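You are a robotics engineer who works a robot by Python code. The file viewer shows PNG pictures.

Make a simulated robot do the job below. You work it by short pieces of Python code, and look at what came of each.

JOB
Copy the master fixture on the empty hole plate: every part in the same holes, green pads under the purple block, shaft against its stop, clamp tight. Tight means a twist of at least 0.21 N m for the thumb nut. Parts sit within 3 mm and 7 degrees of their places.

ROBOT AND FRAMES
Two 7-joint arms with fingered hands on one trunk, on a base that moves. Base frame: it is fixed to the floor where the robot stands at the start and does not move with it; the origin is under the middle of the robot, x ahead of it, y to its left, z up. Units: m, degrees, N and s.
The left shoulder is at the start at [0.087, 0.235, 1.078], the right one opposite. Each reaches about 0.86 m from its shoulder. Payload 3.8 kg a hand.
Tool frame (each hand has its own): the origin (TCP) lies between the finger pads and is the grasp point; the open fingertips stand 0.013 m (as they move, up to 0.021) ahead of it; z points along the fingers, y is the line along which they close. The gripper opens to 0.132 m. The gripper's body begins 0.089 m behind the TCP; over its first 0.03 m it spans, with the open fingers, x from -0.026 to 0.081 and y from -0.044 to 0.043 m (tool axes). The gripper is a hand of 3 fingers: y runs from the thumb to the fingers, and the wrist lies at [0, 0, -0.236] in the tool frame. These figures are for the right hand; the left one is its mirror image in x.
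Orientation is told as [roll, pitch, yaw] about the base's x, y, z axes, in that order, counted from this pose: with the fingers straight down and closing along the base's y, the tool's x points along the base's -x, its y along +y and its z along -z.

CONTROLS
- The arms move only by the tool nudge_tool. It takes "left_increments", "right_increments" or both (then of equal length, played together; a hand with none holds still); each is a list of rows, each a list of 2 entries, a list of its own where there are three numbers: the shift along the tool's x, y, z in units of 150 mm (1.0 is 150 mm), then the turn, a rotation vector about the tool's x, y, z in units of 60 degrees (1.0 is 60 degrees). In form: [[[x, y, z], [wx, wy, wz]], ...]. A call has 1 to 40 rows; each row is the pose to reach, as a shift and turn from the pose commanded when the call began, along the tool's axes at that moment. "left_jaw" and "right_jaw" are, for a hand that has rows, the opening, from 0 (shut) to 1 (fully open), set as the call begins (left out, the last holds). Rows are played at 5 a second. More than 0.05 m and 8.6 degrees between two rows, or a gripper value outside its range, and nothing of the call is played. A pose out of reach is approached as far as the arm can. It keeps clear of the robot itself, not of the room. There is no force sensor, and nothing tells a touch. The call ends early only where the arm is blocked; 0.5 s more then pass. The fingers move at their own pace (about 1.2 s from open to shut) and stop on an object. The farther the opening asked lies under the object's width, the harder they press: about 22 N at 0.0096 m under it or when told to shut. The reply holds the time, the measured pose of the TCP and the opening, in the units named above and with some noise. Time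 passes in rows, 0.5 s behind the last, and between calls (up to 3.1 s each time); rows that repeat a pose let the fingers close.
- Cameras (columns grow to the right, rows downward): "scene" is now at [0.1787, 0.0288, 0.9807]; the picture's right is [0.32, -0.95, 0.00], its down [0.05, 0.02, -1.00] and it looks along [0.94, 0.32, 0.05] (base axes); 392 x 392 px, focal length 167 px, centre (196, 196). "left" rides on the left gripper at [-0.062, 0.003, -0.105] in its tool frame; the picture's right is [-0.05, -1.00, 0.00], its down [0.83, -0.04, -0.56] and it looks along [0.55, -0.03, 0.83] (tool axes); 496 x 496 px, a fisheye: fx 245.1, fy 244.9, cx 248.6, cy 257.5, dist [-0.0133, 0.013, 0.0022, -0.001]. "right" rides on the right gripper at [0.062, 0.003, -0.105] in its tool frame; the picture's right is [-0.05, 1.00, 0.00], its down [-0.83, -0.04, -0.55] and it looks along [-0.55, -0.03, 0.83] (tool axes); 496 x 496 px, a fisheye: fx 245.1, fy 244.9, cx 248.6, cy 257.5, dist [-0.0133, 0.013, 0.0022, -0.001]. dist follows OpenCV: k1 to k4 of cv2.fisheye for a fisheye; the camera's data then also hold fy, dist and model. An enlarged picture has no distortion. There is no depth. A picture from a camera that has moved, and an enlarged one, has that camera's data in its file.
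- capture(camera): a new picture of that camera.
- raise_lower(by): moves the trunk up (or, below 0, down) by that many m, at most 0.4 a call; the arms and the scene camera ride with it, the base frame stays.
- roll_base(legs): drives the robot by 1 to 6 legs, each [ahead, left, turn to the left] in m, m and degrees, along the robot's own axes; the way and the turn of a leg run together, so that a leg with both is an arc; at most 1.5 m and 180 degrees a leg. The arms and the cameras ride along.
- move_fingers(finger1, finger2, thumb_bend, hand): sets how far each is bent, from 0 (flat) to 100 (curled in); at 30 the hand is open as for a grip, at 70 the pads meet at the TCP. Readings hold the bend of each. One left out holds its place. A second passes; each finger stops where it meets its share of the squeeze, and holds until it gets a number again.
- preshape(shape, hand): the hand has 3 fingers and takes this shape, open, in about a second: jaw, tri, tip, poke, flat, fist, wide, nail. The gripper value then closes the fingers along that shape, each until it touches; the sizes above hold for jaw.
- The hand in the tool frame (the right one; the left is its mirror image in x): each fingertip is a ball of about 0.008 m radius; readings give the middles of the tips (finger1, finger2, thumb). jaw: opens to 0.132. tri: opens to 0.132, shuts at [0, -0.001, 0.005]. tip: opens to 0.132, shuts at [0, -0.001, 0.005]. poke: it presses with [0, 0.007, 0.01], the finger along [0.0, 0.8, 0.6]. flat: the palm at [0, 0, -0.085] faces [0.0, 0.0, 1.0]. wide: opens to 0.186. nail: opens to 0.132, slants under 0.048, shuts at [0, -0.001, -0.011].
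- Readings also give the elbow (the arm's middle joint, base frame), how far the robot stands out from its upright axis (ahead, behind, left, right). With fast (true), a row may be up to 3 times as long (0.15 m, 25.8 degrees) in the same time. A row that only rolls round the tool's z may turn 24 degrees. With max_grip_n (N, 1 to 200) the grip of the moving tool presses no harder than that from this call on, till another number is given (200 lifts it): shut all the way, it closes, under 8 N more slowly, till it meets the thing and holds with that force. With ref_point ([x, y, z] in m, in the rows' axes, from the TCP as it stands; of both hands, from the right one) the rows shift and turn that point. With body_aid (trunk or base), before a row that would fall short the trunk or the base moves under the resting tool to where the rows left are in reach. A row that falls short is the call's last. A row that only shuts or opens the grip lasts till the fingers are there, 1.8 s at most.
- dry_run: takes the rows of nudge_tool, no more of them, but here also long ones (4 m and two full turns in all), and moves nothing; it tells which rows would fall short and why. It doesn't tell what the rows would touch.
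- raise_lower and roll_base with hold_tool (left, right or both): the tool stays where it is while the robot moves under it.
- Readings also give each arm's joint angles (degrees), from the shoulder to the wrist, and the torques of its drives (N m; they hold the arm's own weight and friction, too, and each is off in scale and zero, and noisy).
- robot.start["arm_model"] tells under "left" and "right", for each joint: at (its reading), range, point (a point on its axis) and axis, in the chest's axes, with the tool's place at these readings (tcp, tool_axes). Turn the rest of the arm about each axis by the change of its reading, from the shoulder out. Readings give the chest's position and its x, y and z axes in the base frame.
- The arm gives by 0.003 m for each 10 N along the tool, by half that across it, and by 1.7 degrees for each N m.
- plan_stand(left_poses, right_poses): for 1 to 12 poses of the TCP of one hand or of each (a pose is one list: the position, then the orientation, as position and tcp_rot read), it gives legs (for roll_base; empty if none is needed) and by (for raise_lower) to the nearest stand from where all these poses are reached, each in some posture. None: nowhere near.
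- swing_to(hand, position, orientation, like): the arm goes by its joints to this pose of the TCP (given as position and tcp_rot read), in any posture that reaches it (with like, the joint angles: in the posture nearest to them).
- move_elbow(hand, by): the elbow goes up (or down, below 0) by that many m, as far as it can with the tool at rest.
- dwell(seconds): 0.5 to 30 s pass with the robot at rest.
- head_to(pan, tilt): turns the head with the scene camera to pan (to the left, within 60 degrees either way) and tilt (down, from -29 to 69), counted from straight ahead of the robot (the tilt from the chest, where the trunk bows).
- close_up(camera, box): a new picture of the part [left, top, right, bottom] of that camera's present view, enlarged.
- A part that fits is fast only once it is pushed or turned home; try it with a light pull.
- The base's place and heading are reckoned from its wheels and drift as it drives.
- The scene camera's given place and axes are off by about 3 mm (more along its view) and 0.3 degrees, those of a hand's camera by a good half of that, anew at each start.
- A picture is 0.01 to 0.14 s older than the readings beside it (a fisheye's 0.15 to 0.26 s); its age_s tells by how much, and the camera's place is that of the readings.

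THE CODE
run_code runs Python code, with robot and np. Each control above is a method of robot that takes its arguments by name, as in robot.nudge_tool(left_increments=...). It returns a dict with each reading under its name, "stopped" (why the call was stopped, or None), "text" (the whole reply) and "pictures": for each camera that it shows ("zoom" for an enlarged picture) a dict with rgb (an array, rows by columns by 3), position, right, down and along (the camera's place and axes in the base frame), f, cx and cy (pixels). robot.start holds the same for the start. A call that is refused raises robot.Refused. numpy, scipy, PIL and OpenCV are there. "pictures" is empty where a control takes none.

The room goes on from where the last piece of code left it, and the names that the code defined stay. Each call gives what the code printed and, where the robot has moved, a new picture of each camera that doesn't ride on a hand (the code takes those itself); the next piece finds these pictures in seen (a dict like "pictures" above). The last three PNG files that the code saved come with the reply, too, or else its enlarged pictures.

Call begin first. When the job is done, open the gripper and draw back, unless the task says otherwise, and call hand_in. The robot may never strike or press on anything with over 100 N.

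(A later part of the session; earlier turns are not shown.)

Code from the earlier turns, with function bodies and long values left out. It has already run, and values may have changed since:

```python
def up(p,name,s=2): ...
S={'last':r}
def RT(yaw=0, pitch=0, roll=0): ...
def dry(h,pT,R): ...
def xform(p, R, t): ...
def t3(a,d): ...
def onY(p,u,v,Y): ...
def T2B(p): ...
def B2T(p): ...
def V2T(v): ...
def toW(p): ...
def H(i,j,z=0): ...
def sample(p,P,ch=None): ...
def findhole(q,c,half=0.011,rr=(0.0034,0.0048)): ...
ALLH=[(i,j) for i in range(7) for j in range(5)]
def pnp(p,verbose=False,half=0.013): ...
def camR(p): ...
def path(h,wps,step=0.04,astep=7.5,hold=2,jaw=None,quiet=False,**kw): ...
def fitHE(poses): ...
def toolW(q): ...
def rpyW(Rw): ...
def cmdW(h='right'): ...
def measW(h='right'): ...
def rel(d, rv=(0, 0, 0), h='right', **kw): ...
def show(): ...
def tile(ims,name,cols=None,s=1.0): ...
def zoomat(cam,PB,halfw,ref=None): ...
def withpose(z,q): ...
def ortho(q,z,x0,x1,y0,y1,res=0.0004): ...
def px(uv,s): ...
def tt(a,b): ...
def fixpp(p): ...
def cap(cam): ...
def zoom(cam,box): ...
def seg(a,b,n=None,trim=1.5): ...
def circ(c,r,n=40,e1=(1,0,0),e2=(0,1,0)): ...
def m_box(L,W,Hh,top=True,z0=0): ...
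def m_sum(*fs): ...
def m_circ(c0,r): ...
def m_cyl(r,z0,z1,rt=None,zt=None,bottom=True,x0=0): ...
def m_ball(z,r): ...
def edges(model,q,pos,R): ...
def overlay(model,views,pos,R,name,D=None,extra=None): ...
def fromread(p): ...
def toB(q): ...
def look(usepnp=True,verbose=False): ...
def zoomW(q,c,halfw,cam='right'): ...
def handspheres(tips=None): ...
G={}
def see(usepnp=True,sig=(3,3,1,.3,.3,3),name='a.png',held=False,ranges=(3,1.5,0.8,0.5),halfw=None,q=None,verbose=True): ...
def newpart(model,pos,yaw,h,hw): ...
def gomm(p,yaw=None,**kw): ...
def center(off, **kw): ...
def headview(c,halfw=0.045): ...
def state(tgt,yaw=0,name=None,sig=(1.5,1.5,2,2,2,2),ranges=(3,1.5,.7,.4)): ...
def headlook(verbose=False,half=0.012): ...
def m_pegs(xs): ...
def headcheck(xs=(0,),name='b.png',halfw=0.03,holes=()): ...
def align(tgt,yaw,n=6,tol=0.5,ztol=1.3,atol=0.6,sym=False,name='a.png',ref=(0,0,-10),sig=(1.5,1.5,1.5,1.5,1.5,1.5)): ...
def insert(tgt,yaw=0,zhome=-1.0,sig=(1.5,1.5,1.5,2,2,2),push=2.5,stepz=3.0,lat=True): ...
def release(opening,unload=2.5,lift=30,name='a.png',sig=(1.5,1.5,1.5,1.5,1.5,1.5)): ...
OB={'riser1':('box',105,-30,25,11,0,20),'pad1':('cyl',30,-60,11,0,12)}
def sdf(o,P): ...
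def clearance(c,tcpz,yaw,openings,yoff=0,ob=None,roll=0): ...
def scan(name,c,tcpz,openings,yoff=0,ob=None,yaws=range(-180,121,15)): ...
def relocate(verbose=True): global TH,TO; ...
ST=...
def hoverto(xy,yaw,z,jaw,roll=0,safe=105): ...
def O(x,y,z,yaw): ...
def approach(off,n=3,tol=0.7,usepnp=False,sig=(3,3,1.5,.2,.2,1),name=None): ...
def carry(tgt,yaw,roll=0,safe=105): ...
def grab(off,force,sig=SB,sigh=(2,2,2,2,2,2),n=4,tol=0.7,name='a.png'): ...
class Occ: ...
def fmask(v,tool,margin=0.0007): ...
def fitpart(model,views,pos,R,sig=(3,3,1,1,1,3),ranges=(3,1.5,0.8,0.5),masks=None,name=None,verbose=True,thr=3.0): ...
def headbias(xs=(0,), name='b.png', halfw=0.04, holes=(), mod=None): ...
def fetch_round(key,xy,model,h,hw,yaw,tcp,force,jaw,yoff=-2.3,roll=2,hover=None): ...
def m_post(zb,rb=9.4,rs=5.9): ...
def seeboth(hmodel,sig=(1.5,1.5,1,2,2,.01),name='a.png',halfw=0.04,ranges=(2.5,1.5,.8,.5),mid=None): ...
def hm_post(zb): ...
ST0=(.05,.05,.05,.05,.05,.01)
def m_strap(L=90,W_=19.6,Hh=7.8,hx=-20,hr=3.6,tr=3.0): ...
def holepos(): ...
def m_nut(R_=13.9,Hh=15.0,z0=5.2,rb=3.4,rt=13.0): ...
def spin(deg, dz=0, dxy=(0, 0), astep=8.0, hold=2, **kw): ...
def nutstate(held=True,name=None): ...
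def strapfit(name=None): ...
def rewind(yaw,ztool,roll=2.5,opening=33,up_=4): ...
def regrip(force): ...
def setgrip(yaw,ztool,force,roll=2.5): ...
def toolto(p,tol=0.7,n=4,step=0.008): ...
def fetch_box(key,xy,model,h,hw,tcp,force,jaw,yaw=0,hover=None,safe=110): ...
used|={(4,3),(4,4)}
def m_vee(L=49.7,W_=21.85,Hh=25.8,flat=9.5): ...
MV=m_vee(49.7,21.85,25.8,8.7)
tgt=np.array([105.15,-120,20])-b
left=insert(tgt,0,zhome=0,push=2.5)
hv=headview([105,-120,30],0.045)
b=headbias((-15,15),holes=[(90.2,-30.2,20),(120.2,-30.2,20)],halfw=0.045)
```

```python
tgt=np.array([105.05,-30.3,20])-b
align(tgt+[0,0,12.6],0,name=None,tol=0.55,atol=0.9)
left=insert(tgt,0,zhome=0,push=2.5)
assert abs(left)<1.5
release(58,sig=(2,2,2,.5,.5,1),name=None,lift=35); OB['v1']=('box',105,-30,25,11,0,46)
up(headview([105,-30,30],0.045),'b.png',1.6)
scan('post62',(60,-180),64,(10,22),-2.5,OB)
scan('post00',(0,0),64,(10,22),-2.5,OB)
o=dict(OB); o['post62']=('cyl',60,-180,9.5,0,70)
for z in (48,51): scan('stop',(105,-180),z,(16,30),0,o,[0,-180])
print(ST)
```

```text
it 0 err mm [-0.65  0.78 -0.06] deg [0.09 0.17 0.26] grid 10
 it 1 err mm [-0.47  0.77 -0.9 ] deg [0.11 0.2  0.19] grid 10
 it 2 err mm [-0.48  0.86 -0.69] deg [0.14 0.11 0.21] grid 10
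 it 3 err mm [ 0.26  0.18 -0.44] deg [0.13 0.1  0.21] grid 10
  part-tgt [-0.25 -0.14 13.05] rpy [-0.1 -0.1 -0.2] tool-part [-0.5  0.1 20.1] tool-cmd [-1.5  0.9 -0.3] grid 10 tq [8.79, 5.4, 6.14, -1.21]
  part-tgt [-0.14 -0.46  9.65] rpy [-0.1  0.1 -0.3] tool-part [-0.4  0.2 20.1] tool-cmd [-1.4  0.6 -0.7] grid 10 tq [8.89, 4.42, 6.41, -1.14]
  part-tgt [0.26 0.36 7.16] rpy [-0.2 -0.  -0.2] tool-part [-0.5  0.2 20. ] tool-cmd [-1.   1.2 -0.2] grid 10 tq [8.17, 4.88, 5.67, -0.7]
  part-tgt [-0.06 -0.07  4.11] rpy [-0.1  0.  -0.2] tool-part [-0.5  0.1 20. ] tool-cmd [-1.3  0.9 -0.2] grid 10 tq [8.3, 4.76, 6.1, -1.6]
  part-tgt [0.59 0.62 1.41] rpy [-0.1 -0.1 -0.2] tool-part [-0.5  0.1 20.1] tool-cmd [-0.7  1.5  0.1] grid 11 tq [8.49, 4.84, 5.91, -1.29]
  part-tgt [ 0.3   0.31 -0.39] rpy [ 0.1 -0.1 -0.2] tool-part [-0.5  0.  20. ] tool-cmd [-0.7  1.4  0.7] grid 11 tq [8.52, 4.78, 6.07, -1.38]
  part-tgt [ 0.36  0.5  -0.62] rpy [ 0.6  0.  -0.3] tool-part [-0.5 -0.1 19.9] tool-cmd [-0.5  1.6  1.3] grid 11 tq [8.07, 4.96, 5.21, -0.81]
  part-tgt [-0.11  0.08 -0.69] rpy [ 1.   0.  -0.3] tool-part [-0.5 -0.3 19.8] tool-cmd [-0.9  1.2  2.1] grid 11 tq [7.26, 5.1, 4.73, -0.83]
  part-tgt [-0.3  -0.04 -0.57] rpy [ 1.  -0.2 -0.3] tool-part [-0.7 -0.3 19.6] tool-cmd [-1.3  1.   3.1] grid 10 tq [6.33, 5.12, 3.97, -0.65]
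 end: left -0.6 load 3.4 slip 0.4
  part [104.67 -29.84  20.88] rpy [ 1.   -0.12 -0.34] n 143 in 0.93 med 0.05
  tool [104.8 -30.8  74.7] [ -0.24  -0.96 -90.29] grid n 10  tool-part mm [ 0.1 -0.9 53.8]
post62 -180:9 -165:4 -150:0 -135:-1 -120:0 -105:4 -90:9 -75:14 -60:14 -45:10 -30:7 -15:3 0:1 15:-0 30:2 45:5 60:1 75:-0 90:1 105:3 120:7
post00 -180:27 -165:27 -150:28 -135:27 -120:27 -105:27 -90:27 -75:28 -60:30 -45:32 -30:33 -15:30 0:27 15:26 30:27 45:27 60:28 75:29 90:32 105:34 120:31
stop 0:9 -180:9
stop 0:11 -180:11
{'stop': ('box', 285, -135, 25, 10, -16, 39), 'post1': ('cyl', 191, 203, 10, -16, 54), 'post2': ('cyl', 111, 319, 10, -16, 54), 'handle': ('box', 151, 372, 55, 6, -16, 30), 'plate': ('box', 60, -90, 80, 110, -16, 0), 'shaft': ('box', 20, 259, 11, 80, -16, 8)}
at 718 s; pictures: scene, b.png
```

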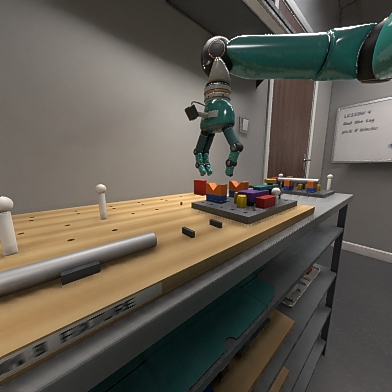

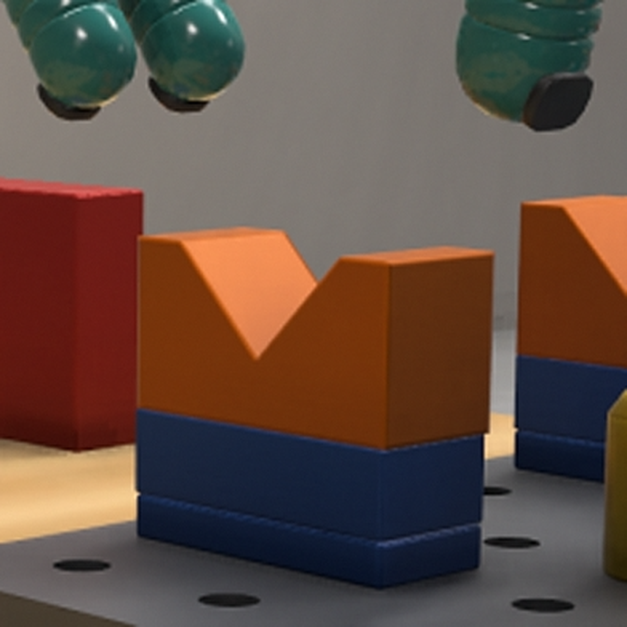

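```python
MT=m_sum(m_ball(60,9.4),m_cyl(5.9,0,34))
def fetch_post(key,xy,yaw):
    ST.pop(key,None); c=clearance(xy,48,yaw,(10,28),-2.5,ST); print('clearance',c); assert c[0]>3
    newpart(MT,[*xy,-16],0,60,40); G['mid']=np.array([0,0,0.04])
    hoverto(np.array(xy)+O(-0.6,-2.8,0,yaw)[:2],yaw,86,28,roll=2,safe=115)
    see(False,sig=(4,4,1.5,.1,.1,.01),ranges=(5,3,1.5,.8,.5),name='d.png')
    grab(O(-0.6,-2.6,64,yaw),10,sig=(3,3,1,.1,.1,.01),sigh=(2,2,2,1,1,.01),name=None)
    rel((0,0,8),step=0.002,quiet=True)
    see(False,held=True,sig=(2,2,1,2,2,.01),name='c.png')
fetch_post('post1',(191,203),-68)
```

```text
clearance (99, '')
right W [189.3 202.8  85.8] err [ 1.1  0.3 -0.2] deg [-0.1 -0.1  0. ] open 0.0274
  part [190.5  202.74 -15.74] rpy [-0.   -0.02  0.  ] n 113 in 0.98 med 0.07
  tool [189.3 202.8  85.8] [  2.1   -0.1  -67.99] grid n 0  tool-part mm [ -1.2   0.1 101.6]
  approach err [-1.6 -1.2  0.5] meas-cmd z 0.2
  approach err [-0.7 -0.6 -0.5] meas-cmd z -0.9
  approach err [0.  0.6 0.1] meas-cmd z 0.2
right W [189.5 203.5  49. ] err [0.9 0.2 0.1] deg [ 0.  -0.1  0. ] open 0.0102
[[0.0117, 0.0118, 0.0047], [-0.0121, 0.0138, 0.0055], [-0.0002, -0.0135, 0.004]]
  part [192.5  203.78 -14.49] rpy [ 0.01 -0.03 -0.  ] n 81 in 0.89 med 0.14
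  tool [189.5 203.5  49. ] [  2.1    0.   -67.99] grid n 0  tool-part mm [-3.  -0.3 63.5]
  part [190.65 203.2   -7.35] rpy [0.24 0.23 0.  ] n 82 in 1.00 med 0.08
  tool [188.  202.5  55.9] [  2.1    0.   -67.99] grid n 0  tool-part mm [-2.7 -0.7 63.3]
  opening 0.0102
  part [190.28 204.21   0.24] rpy [0.43 0.28 0.  ] n 77 in 0.97 med 0.07
  tool [187.6 203.3  63.6] [  2.1   -0.1  -67.99] grid n 0  tool-part mm [-2.7 -0.9 63.4]
at 730 s; pictures: scene, d.png, c.png
```

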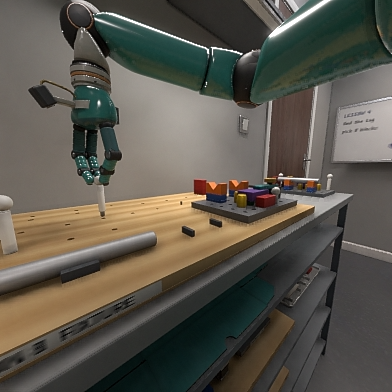

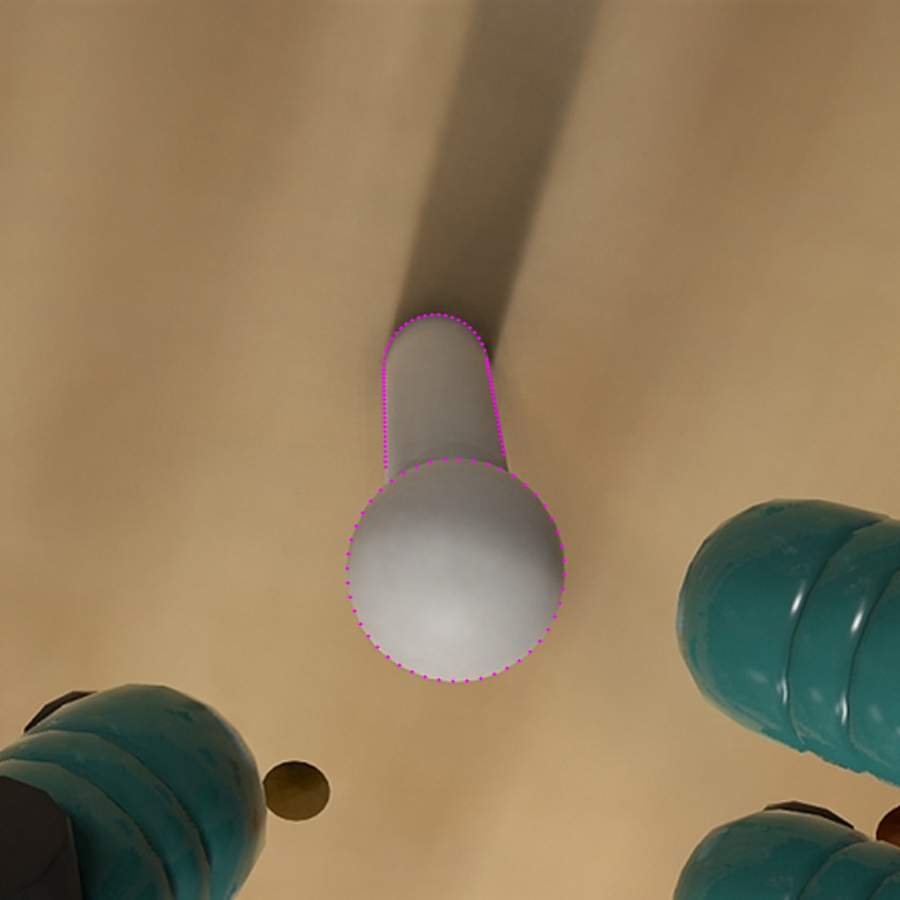

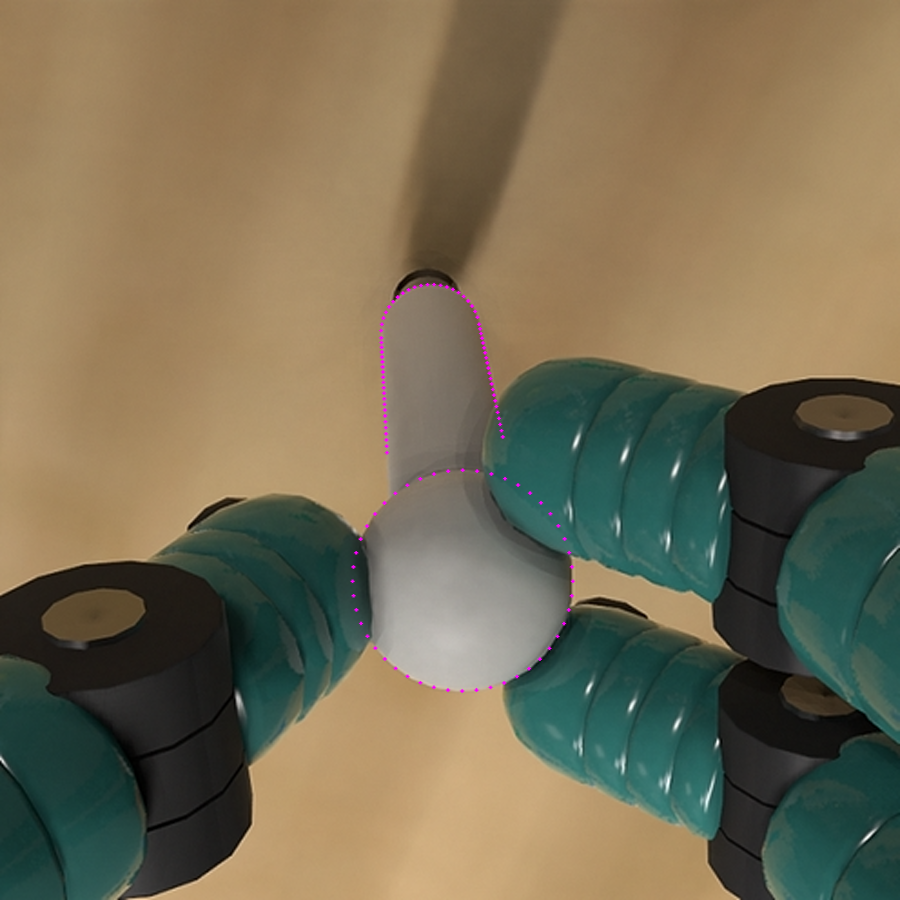

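```python
carry((0,0,24),-68,roll=2,safe=112)
HT=m_sum(m_ball(60,9.4),m_cyl(5.9,0,49),m_pegs((0,)))
see(True,held=True,sig=(2,2,1,2,2,.01),name=None)
seeboth(HT,sig=(2,2,1.5,2,2,.01),halfw=0.052,mid=np.array([0,0,.025]),name=None)
align([0,0,13.5],0,sym=True,atol=0.8,sig=ST0,name=None,tol=0.6)
seeboth(HT,sig=(1,1,1,1,1,.01),halfw=0.052,mid=np.array([0,0,.025]),ranges=(1.2,.7,.4))
```

```text
right W [-3.4 -0.5 87. ] err [-0.8  0.4 -0.4] deg [-0.1 -0.1  0. ] open 0.0092
  (no grid fit)
  part [-0.92 -0.23 23.52] rpy [-0.05  0.88 -0.  ] n 74 in 0.95 med 0.03
  tool [-3.4 -0.5 87. ] [  2.1   -0.1  -67.99] grid n 0  tool-part mm [-2.4 -0.3 63.5]
  (no grid fit)
  part [-0.88 -0.35 23.12] rpy [ 0.04  0.93 -0.  ] n 184 in 0.89 med 0.09
  (no grid fit)
 it 0 err mm [ 1.04  0.34 -9.62] deg [-0.04 -0.93  0.  ] grid 0
  (no grid fit)
  part [-0.89 -0.39 23.06] rpy [ 0.02  0.95 -0.  ] n 185 in 0.85 med 0.08
at 733 s; pictures: scene, a.png
```

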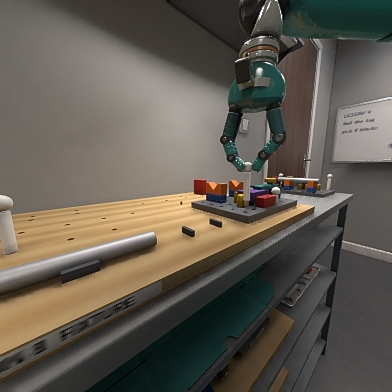

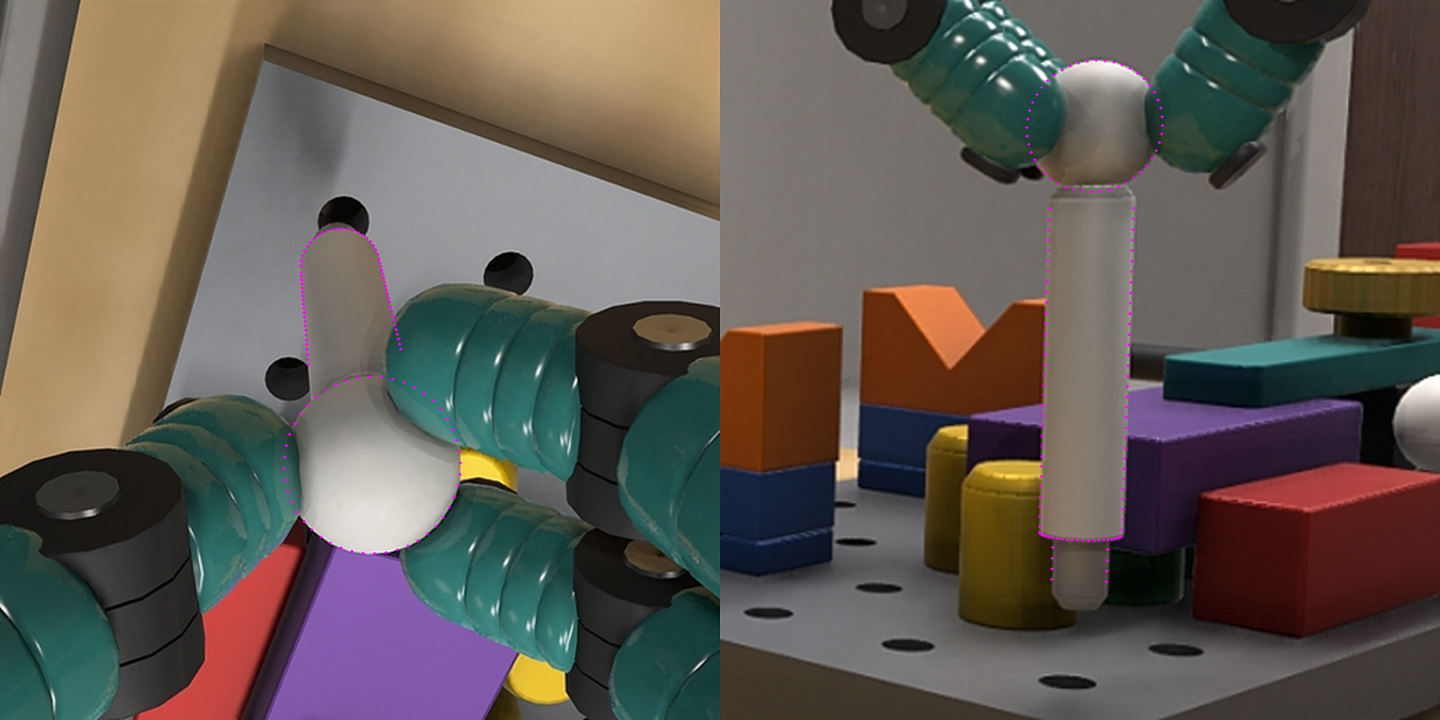

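```python
class OccAll(Occ):
    def __call__(s,q,P):
        m=Occ.__call__(s,q,P); o=np.array(q['position'])*1000; Pm=P*1000
        d=o-Pm; d/=np.linalg.norm(d,axis=1)[:,None]; ts=np.arange(1.5,200,2.5)
        X=(Pm[:,None,:]+d[:,None,:]*ts[None,:,None]).reshape(-1,3)
        for ob_ in list(OB.values())+s.extra: m|=(sdf(ob_,X).reshape(len(P),-1)<1.0).any(1)
        return m
def platemodel(c):
    o=[circ(H(*ij)*1000,4.17,20) for ij in ALLH if ij not in used]
    C=[(-20,20,0),(-20,-200,0),(140,-200,0),(140,20,0)]
    return o+[seg(C[k],C[(k+1)%4],50) for k in range(4)]
FB={'c':None,'extra':lambda tool:[],'name':None}
_look0=look
def look(usepnp=True,verbose=False):
    q=fromread(cap('right')); q['n']=0
    if not usepnp: return q
    q2=pnp(toB(q),verbose,half=0.011)
    if q2 is not None and len(q2['obs'][0])>=8 and q2['rms']<0.25:
        q2['n']=len(q2['obs'][0]); return q2
    if FB['c'] is None:
        if q2 is not None and len(q2['obs'][0])>=5 and q2['rms']<0.25: q2['n']=len(q2['obs'][0]); return q2
        print('  (no grid fit)'); return q
    tool=toolW(q); oc=OccAll(tool,0.002); oc.extra=FB['extra'](tool)
    z=zoomW(q,FB['c'],0.085)
    pos,R=fitpart(platemodel,[z],np.zeros(3),np.eye(3),sig=(2,2,2,.2,.2,.3),ranges=(3,2,1.2,.7),masks=[oc],verbose=False,name=FB['name'])
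    q=xform(q,R,pos); q['n']=-1; return q
FB['c']=np.array([0.03,-0.02,0]); FB['name']='c.png'
def postocc(tool):
    p=(tool[0]+tool[1]@G['t'])*1000; return [('cyl',p[0],p[1],6,p[2]-11,p[2]+55),('ball',p[0],p[1],p[2]+60,9.5)]
FB['extra']=postocc
q=look(True); print((toolW(q)[0]*1000).round(2),rpyW(toolW(q)[1]).round(2)); FB['name']=None
seeboth(HT,sig=(1,1,1,1,1,.01),halfw=0.052,mid=np.array([0,0,.025]),name=None)
align([0,0,13.5],0,sym=True,atol=0.8,sig=ST0,name=None,tol=0.6)
seeboth(HT,sig=(1,1,1,1,1,.01),halfw=0.052,mid=np.array([0,0,.025]),ranges=(1.2,.7,.4))
```

```text
[-4.2   0.15 87.65] [  2.09  -0.1  -68.07]
  part [-1.65  0.21 23.29] rpy [ 0.14  1.05 -0.08] n 175 in 0.82 med 0.09
 it 0 err mm [ 1.83 -0.23 -9.79] deg [-0.14 -1.05  0.  ] grid -1
 it 1 err mm [ 1.19 -0.66 -0.36] deg [-0.23 -0.12  0.  ] grid -1
 it 2 err mm [ 0.63 -0.06  0.53] deg [-0.26 -0.01  0.  ] grid -1
 it 3 err mm [-0.14  0.98 -0.46] deg [-0.26 -0.01  0.  ] grid -1
 it 4 err mm [-0.09 -0.66 -0.39] deg [-0.25 -0.01  0.  ] grid -1
 it 5 err mm [0.57 0.1  0.65] deg [-0.27 -0.01  0.  ] grid -1
  part [-0.62 -0.05 13.38] rpy [ 0.11 -0.11 -0.11] n 180 in 0.83 med 0.08
at 737 s; pictures: scene, c.png, a.png
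```

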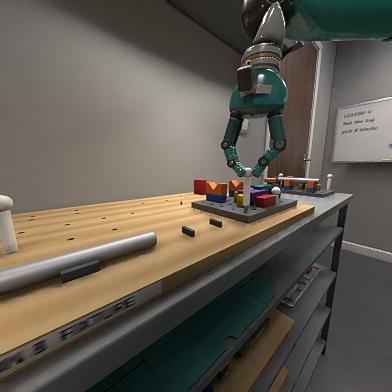

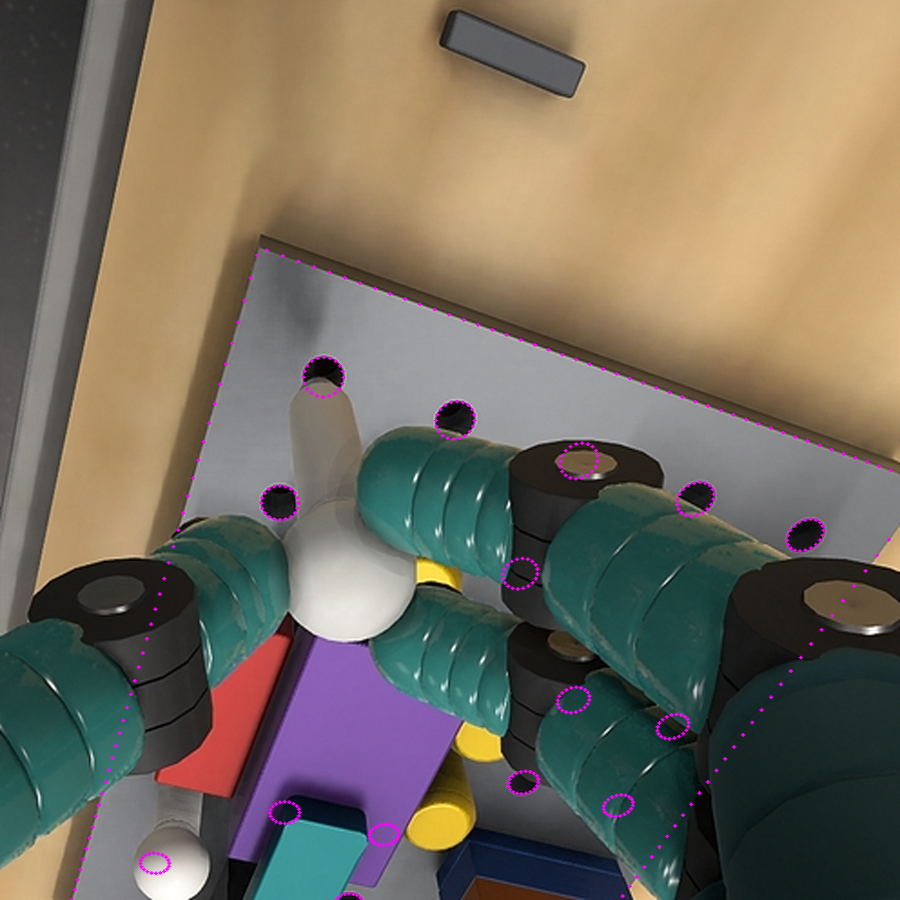

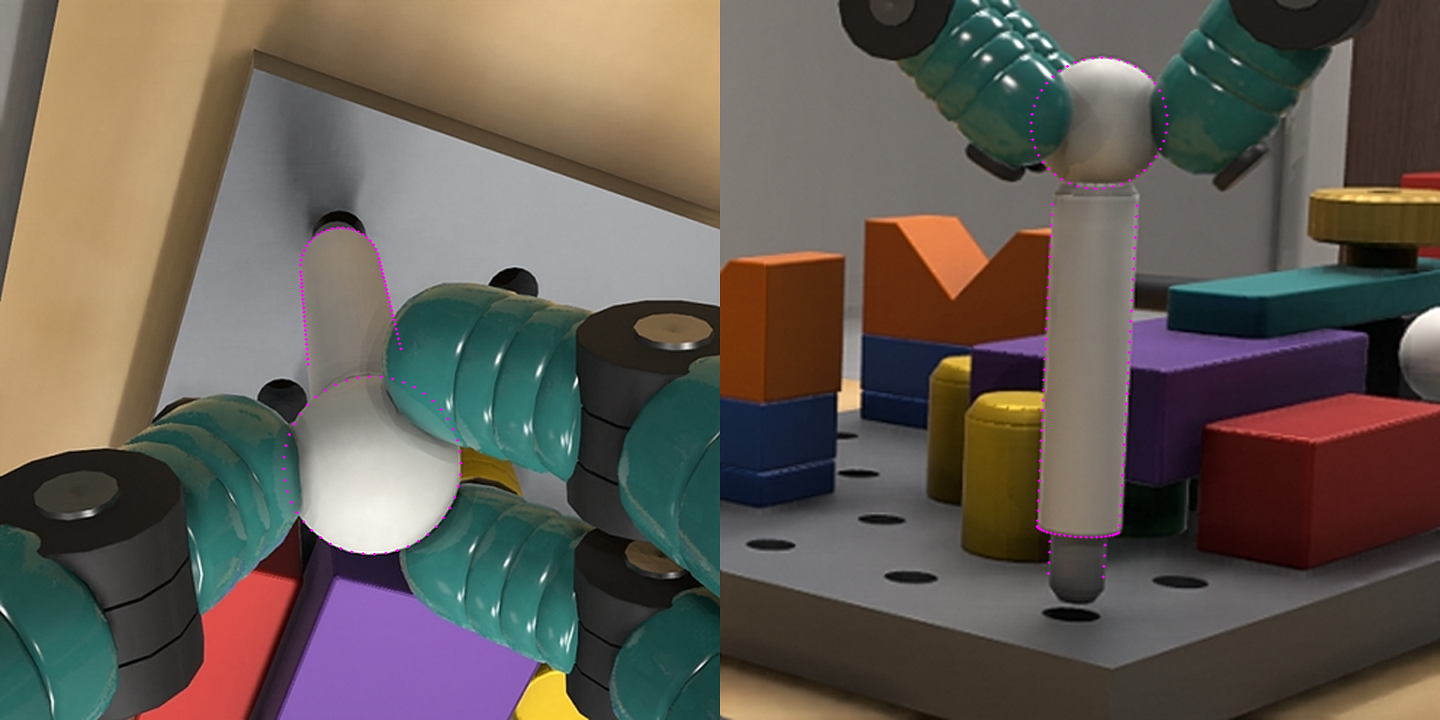

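```python
rel((0.3,0,0),quiet=True,hold=0)
left=insert([0,0,0],0,zhome=0,sig=(.5,.5,1,.3,.3,.01),push=2.2)
assert abs(left)<1.5
FB['extra']=lambda tool:[('cyl',0,0,6,0,55),('ball',0,0,60,9.5)]
release(23,sig=(1,1,1,.5,.5,.01),name=None); used|={(0,0)}; OB['post00']=('cyl',0,0,6,0,55); OB['post00b']=('ball',0,0,60,9.5)
up(headview([0,0,30],0.055),'b.png',1.6)
FB['c']=None
fetch_post('post2',(111,319),-68)
```

```text
part-tgt [-0.68 -0.09 13.47] rpy [ 0.1 -0.1 -0.1] tool-part [-3.6 -0.3 63.8] tool-cmd [-2.7  0.7 -0.6] grid -1 tq [4.73, 4.03, 4.55, -2.2]
  part-tgt [ 0.23  0.78 11.88] rpy [ 0.1 -0.1 -0.1] tool-part [-3.7 -0.3 63.7] tool-cmd [-2.1  1.5  0.8] grid -1 tq [4.62, 3.9, 4.53, -2.28]
  part-tgt [ 0.51 -0.62  8.71] rpy [ 0.2 -0.1 -0.1] tool-part [-3.7 -0.4 63.7] tool-cmd [-1.8  0.3  0.6] grid -1 tq [4.8, 4.11, 4.18, -2.43]
  part-tgt [-0.05  0.27  4.96] rpy [ 0.1 -0.1 -0.1] tool-part [-3.6 -0.3 63.8] tool-cmd [-2.   1.1 -0.1] grid -1 tq [5.22, 4.34, 4.4, -2.0]
  part-tgt [-0.35 -0.28  2.37] rpy [ 0.2 -0.2 -0.1] tool-part [-3.8 -0.4 63.7] tool-cmd [-2.5  0.5  0.3] grid -1 tq [4.57, 4.69, 4.18, -1.86]
  part-tgt [ 0.6   0.72 -0.04] rpy [ 0.1 -0.1 -0.1] tool-part [-3.7 -0.2 63.6] tool-cmd [-1.7  1.6  0.8] grid -1 tq [4.08, 3.8, 3.78, -1.94]
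  part-tgt [0.39 0.31 0.07] rpy [ 0.2 -0.1 -0.1] tool-part [-3.8 -0.3 63.4] tool-cmd [-1.7  1.4  1.6] grid -1 tq [3.7, 4.71, 3.17, -1.68]
  part-tgt [0.4  0.42 0.26] rpy [ 0.2 -0.1 -0.1] tool-part [-3.8 -0.4 63.3] tool-cmd [-1.5  1.6  2.8] grid -1 tq [3.27, 4.18, 3.12, -1.28]
 end: left 0.3 load 3.4 slip 0.5
  part [-0.23  0.09  0.22] rpy [ 0.05 -0.11 -0.1 ] n 110 in 0.94 med 0.04
  tool [-3.4 -0.2 92.6] [  3.09  -0.49 -68.07] grid n -1  tool-part mm [-3.1 -0.3 92.4]
clearance (23.4, 'handle')
right W [105.9 317.3  84.7] err [-2.3 -1.2 -1.3] deg [ 0.2  0.1 -0.1] open 0.0269
  part [112.06 319.01 -14.98] rpy [ 0.02 -0.02 -0.  ] n 107 in 0.86 med 0.07
  tool [105.9 317.3  84.7] [  2.     0.2  -68.09] grid n 0  tool-part mm [-6.1 -1.7 99.7]
  approach err [ 0.8 -3.2 -0.2] meas-cmd z -2.8
  approach err [0.5 2.  1.4] meas-cmd z -1.1
  approach err [1.2 1.2 0.6] meas-cmd z -0.9
  approach err [-0.3  1.1  0.8] meas-cmd z 0.0
right W [107.8 318.9  49.8] err [-2.  -0.8  0.1] deg [ 0.1  0.  -0.1] open 0.0081
[[0.0112, 0.0102, 0.0052], [-0.0118, 0.0121, 0.0061], [0.0002, -0.0144, 0.0038]]
  part [110.06 317.99 -15.4 ] rpy [-0.02 -0.04  0.  ] n 67 in 0.84 med 0.06
  tool [107.8 318.9  49.8] [  2.     0.1  -68.09] grid n 0  tool-part mm [-2.3  0.9 65.2]
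  part [110.46 318.6   -6.4 ] rpy [0.14 1.08 0.  ] n 73 in 0.99 med 0.06
  tool [109.3 318.7  57.9] [  2.     0.2  -68.09] grid n 0  tool-part mm [-1.2  0.1 64.3]
  opening 0.0082
  part [108.53 320.33   1.28] rpy [ 0.02  1.13 -0.  ] n 75 in 0.97 med 0.06
  tool [107.4 320.5  65.6] [  2.     0.1  -68.09] grid n 0  tool-part mm [-1.1  0.2 64.3]
at 759 s; pictures: scene, b.png, d.png, c.png
```

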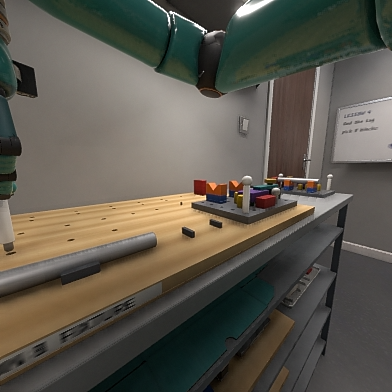

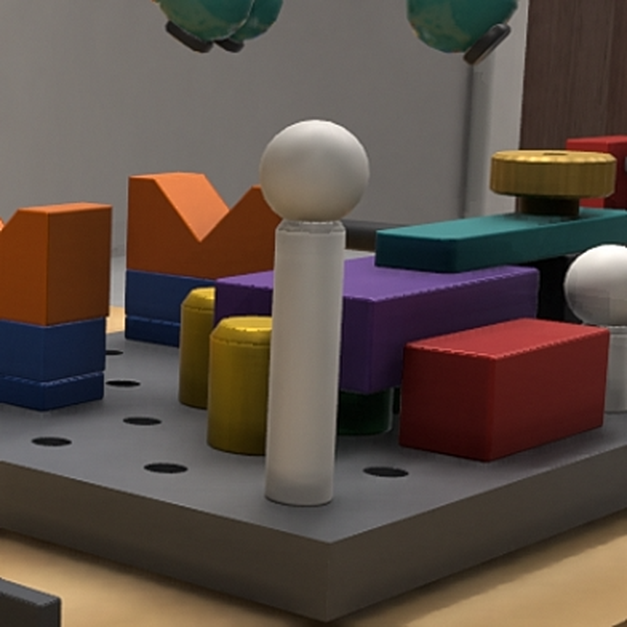

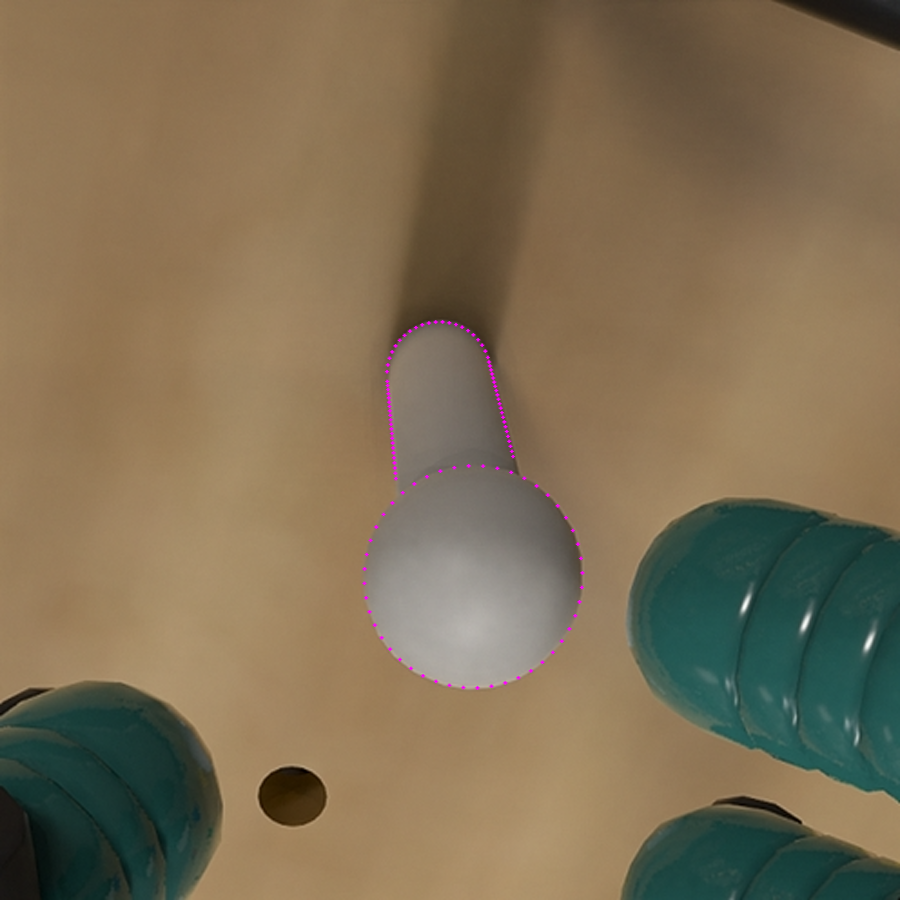

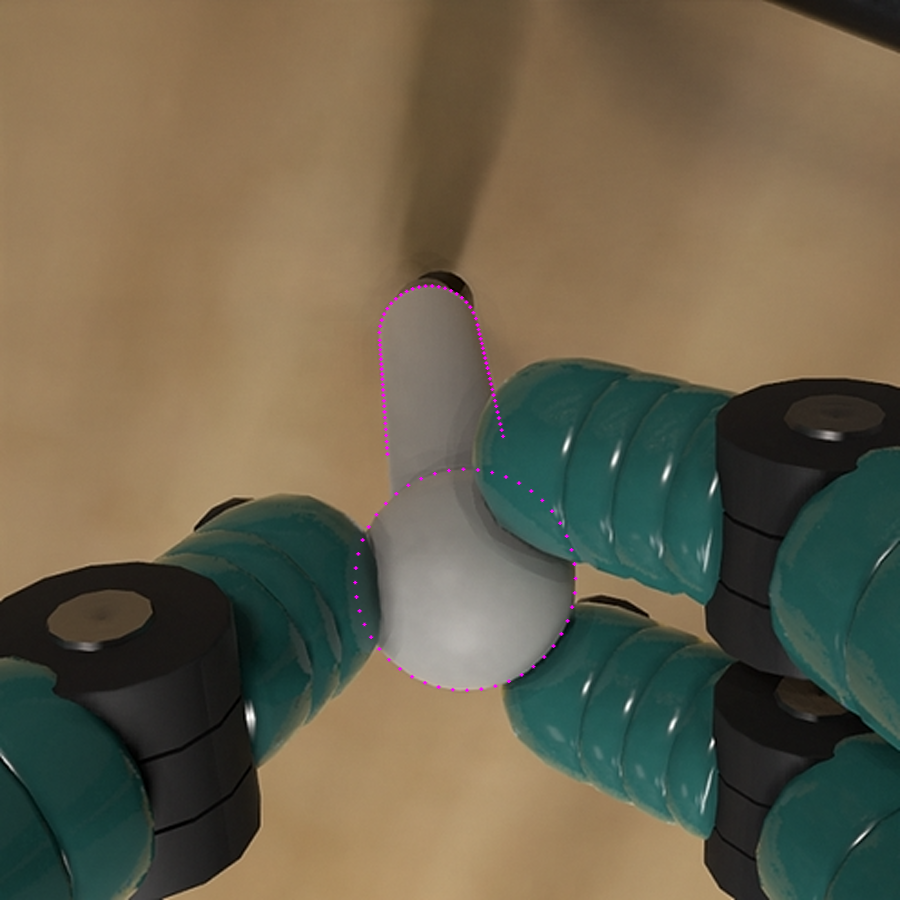

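```python
rel((0,0,20),step=0.008,quiet=True); see(False,held=True,sig=(2,2,1,2,2,.01),name=None); print(S['last']['right_opening'])
carry((60,-180,26),-68,roll=2,safe=150)
FB['c']=np.array([0.06,-0.16,0]); FB['extra']=postocc
see(True,held=True,sig=(2,2,1,2,2,.01),name=None)
HT2=m_sum(m_ball(60,9.4),m_cyl(5.9,18,49,bottom=False))
seeboth(HT2,sig=(2,2,1.5,2,2,.01),halfw=0.052,mid=np.array([0,0,.025]),name=None)
align([60,-180,14],0,sym=True,atol=0.8,sig=ST0,name=None,tol=0.6)
seeboth(HT2,sig=(1,1,1,1,1,.01),halfw=0.052,mid=np.array([0,0,.025]),ranges=(1.2,.7,.4))
up(zoomW(G['q'],np.array([.06,-.18,.004]),0.02),'b.png',1.5)
```

```text
part [109.63 319.79  21.61] rpy [0.15 1.18 0.  ] n 74 in 0.99 med 0.04
  tool [108.5 319.9  86. ] [  2.     0.2  -68.09] grid n 0  tool-part mm [-1.2  0.1 64.4]
0.0082
right W [  57.2 -180.2   90.2] err [-1.6 -0.5 -0.2] deg [ 0.1  0.  -0.1] open 0.0083
  part [  57.08 -179.02   25.38] rpy [ 0.06  1.84 -0.02] n 70 in 0.99 med 0.03
  tool [  56.4 -178.8   89.8] [  1.74  -0.02 -68.12] grid n 11  tool-part mm [-0.7  0.2 64.5]
  part [  57.22 -179.29   24.37] rpy [ 0.37  1.84 -0.01] n 110 in 0.90 med 0.06
 it 0 err mm [  3.09  -0.77 -10.39] deg [-0.37 -1.85  0.  ] grid 11
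 it 1 err mm [-0.11 -0.64 -1.33] deg [-0.08 -0.06  0.  ] grid 11
 it 2 err mm [-0.25 -0.6   0.03] deg [ 0.01  0.03 -0.  ] grid 11
 it 3 err mm [-1.01  0.22  0.14] deg [-0.04  0.03  0.  ] grid 11
 it 4 err mm [-0.99  0.05  0.22] deg [-0.04  0.    0.  ] grid 11
 it 5 err mm [-0.26  0.85 -0.78] deg [ 0.02  0.02 -0.  ] grid 11
 it 6 err mm [-0.36  0.85  0.18] deg [-0.01  0.04  0.  ] grid 11
  part [  60.23 -180.81   14.07] rpy [-0.13  0.06  0.04] n 106 in 0.95 med 0.07
at 769 s; pictures: scene, a.png, b.png
```

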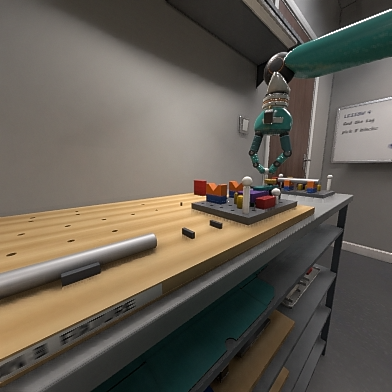

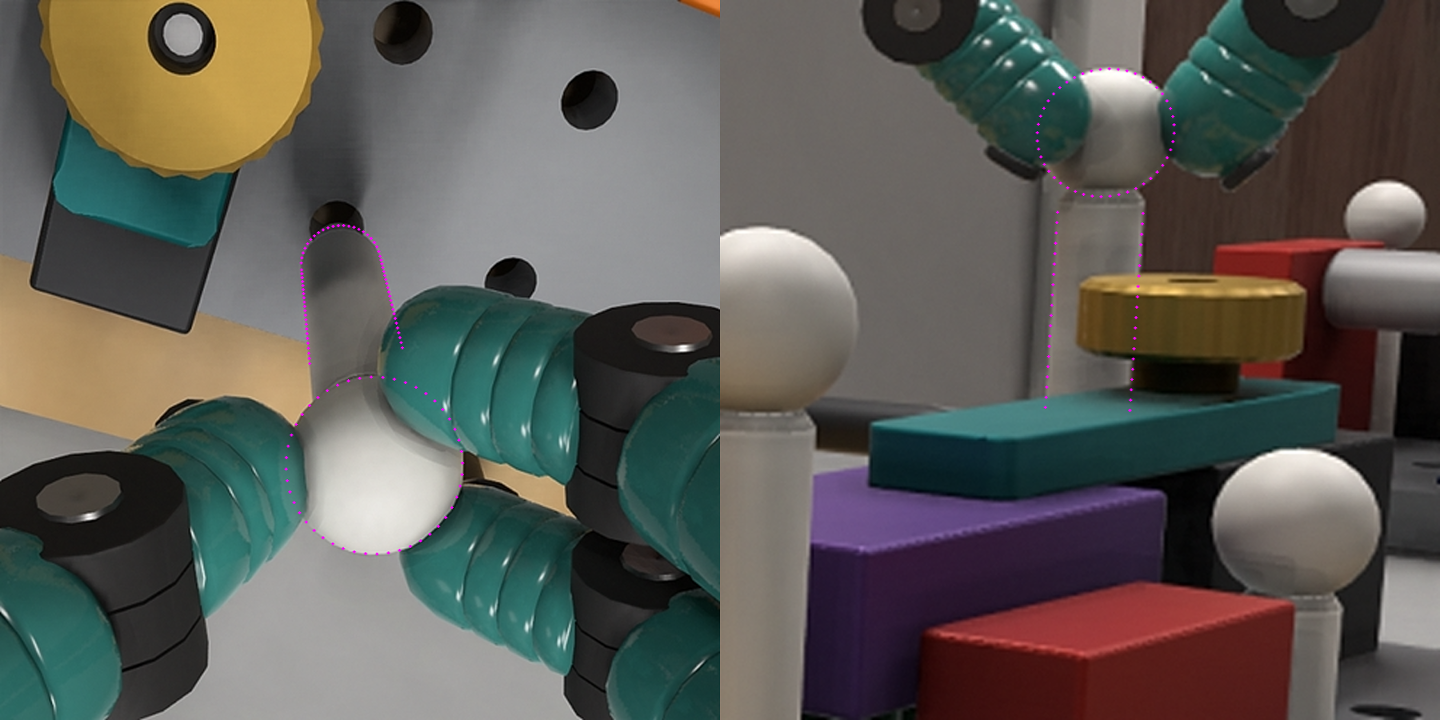

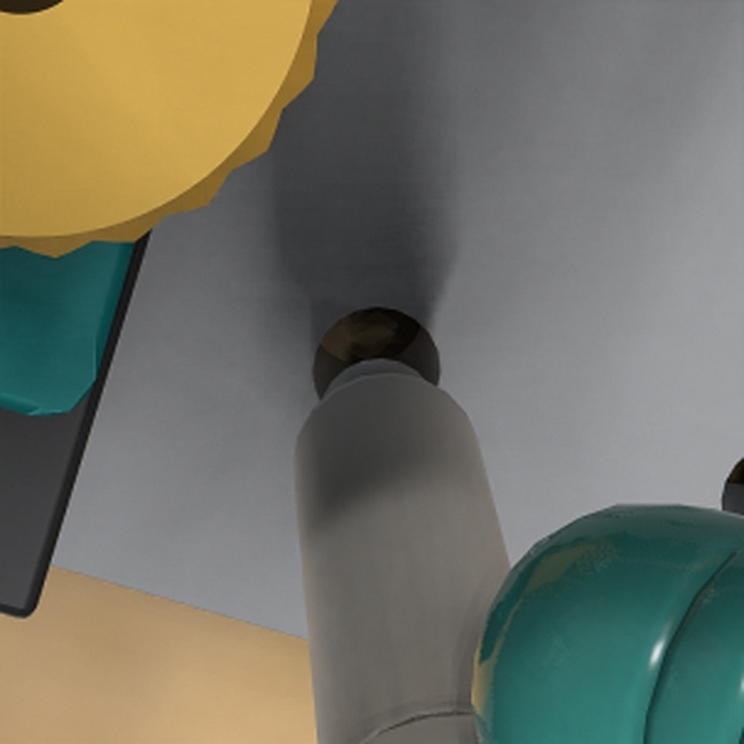

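```python
tgt=np.array([59.85,-179.6,0])
align(tgt+[0,0,12.8],0,sym=True,atol=1.2,sig=ST0,name=None,tol=0.5)
z1_=zoomW(G['q'],np.array([.06,-.18,.004]),0.02)
left=insert(tgt,0,zhome=0,sig=(.5,.5,1,.3,.3,.01),push=2.2)
tile([z1_,zoomW(G['q'],np.array([.06,-.18,.004]),0.02)],'b.png',s=1.3)
```

```text
it 0 err mm [-0.37  1.23 -1.28] deg [ 0.13 -0.07  0.  ] grid 11
 it 1 err mm [1.02 0.16 0.07] deg [ 0.1  -0.04  0.  ] grid 11
 it 2 err mm [ 0.09 -0.55 -1.5 ] deg [ 0.15  0.02 -0.  ] grid 11
 it 3 err mm [ 0.1  -0.5  -0.48] deg [ 0.14 -0.1   0.  ] grid 11
 it 4 err mm [ 0.11 -0.51 -0.41] deg [ 0.13 -0.09  0.  ] grid 11
 it 5 err mm [-0.12  0.93 -0.47] deg [ 0.1  -0.08  0.  ] grid 11
 it 6 err mm [0.92 0.27 0.68] deg [ 0.2  -0.01  0.  ] grid 11
  part-tgt [-0.92 -0.26 12.16] rpy [-0.2  0.   0. ] tool-part [-2.9  0.9 65.1] tool-cmd [-1.9  0.4 -0.2] grid 11 tq [4.28, 4.81, 5.68, -1.58]
  part-tgt [0.   0.4  9.43] rpy [-0.2 -0.   0.1] tool-part [-3.   1.  65.1] tool-cmd [-1.4  0.9  0.1] grid 11 tq [3.99, 5.5, 5.88, -1.54]
  part-tgt [-0.71  0.34  6.16] rpy [-0.2 -0.1  0. ] tool-part [-3.2  0.8 65.1] tool-cmd [-2.4  0.9 -0.1] grid 11 tq [4.59, 4.99, 6.5, -1.71]
  part-tgt [-0.47  0.16  2.74] rpy [-0.1 -0.1  0. ] tool-part [-3.1  0.7 65. ] tool-cmd [-2.3  0.8 -0.6] grid 11 tq [3.95, 5.52, 5.68, -1.74]
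  part-tgt [-0.39  0.25  0.07] rpy [-0.1 -0.2  0. ] tool-part [-3.2  0.7 64.9] tool-cmd [-2.5  0.9 -0.5] grid 11 tq [4.5, 5.24, 5.91, -1.33]
  part-tgt [ 0.09 -0.45 -0.02] rpy [-0.1 -0.3  0. ] tool-part [-3.1  0.8 64.8] tool-cmd [-2.1  0.4  0.4] grid 11 tq [3.18, 3.99, 5.18, -1.39]
  part-tgt [-0.02 -0.26 -0.  ] rpy [-0.1 -0.3  0. ] tool-part [-3.1  0.8 64.7] tool-cmd [-2.2  0.4  1.4] grid 11 tq [3.77, 5.04, 5.13, -0.65]
  part-tgt [ 0.08 -0.22 -0.09] rpy [-0.1 -0.4  0. ] tool-part [-3.1  0.9 64.5] tool-cmd [-2.   0.5  2.1] grid 11 tq [2.72, 4.32, 3.88, -0.89]
 end: left -0.1 load 2.2 slip 0.6
at 779 s; pictures: scene, b.png
```

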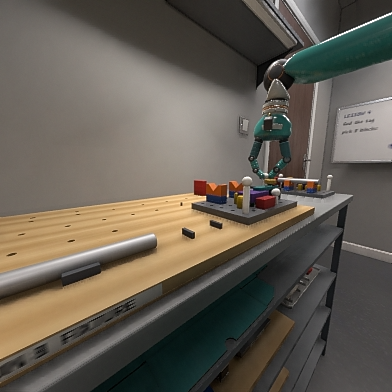

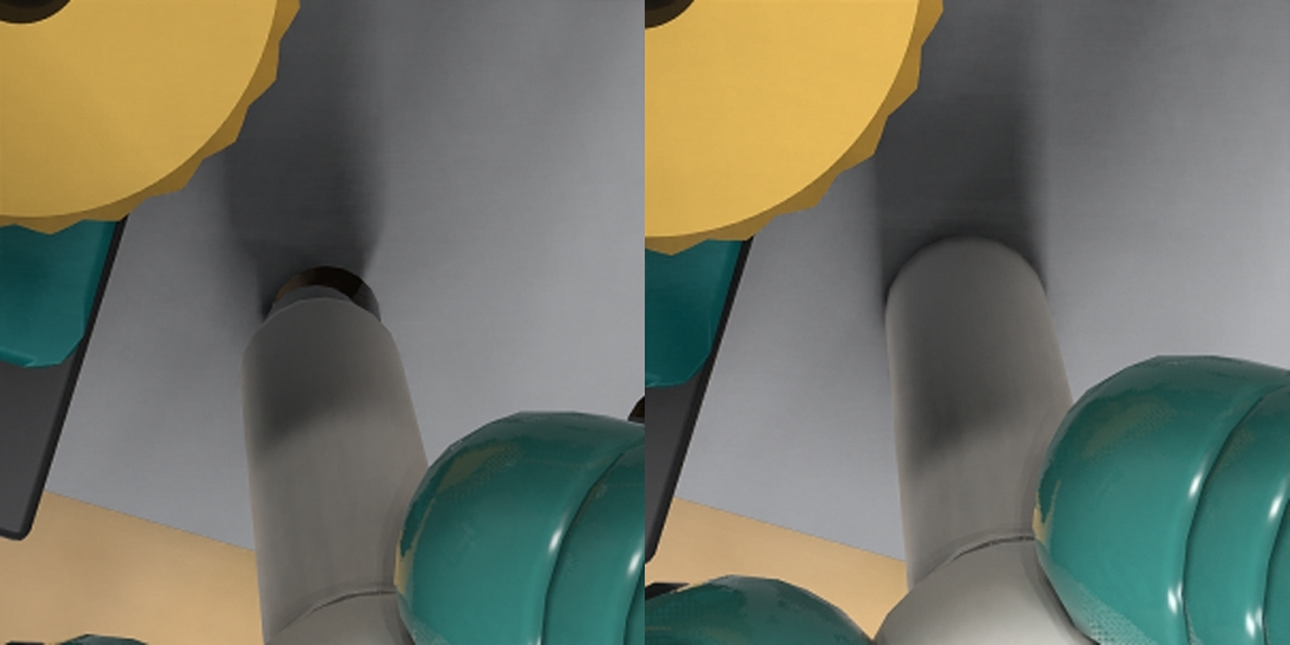

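```python
FB['extra']=lambda tool:[('cyl',60,-180,6,0,55),('ball',60,-180,60,9.5)]
release(23,sig=(1,1,1,.5,.5,.01),name=None,lift=35); used|={(6,2)}; OB['post62']=('cyl',60,-180,6,0,55); OB['post62b']=('ball',60,-180,60,9.5)
FB['c']=None
print(dry('right',[0.285,-0.135,0.12],RT(-179))[:80])
MR=m_box(49.7,19.8,54.8)
ST.pop('stop'); newpart(MR,[285,-135,-16],0,55,50)
hoverto((285,-135),-180,70,34,safe=112)
see(False,sig=(4,4,2,.2,.2,2),ranges=(5,3,1.5,.8,.5))
```

```text
part [  59.97 -180.06    0.28] rpy [-0.4  -0.19  0.03] n 107 in 0.96 med 0.06
  tool [  57.1 -178.3   98.5] [  3.38  -1.09 -68.09] grid n 12  tool-part mm [-2.9  1.7 98.2]
every row is in reach
right fingertips at the last pose, as now bent (base frame
right W [ 283.9 -136.5   69.4] err [-1.1 -1.5 -0.6] deg [-0.1  0.1  0.2] open 0.0346
  part [ 283.55 -137.51  -15.81] rpy [-0.03 -0.03  0.22] n 160 in 0.94 med 0.08
  tool [ 283.9 -136.5   69.4] [   0.1    -0.1  -179.79] grid n 0  tool-part mm [ 0.4  1.  85.2]
at 788 s; pictures: scene, a.png
```

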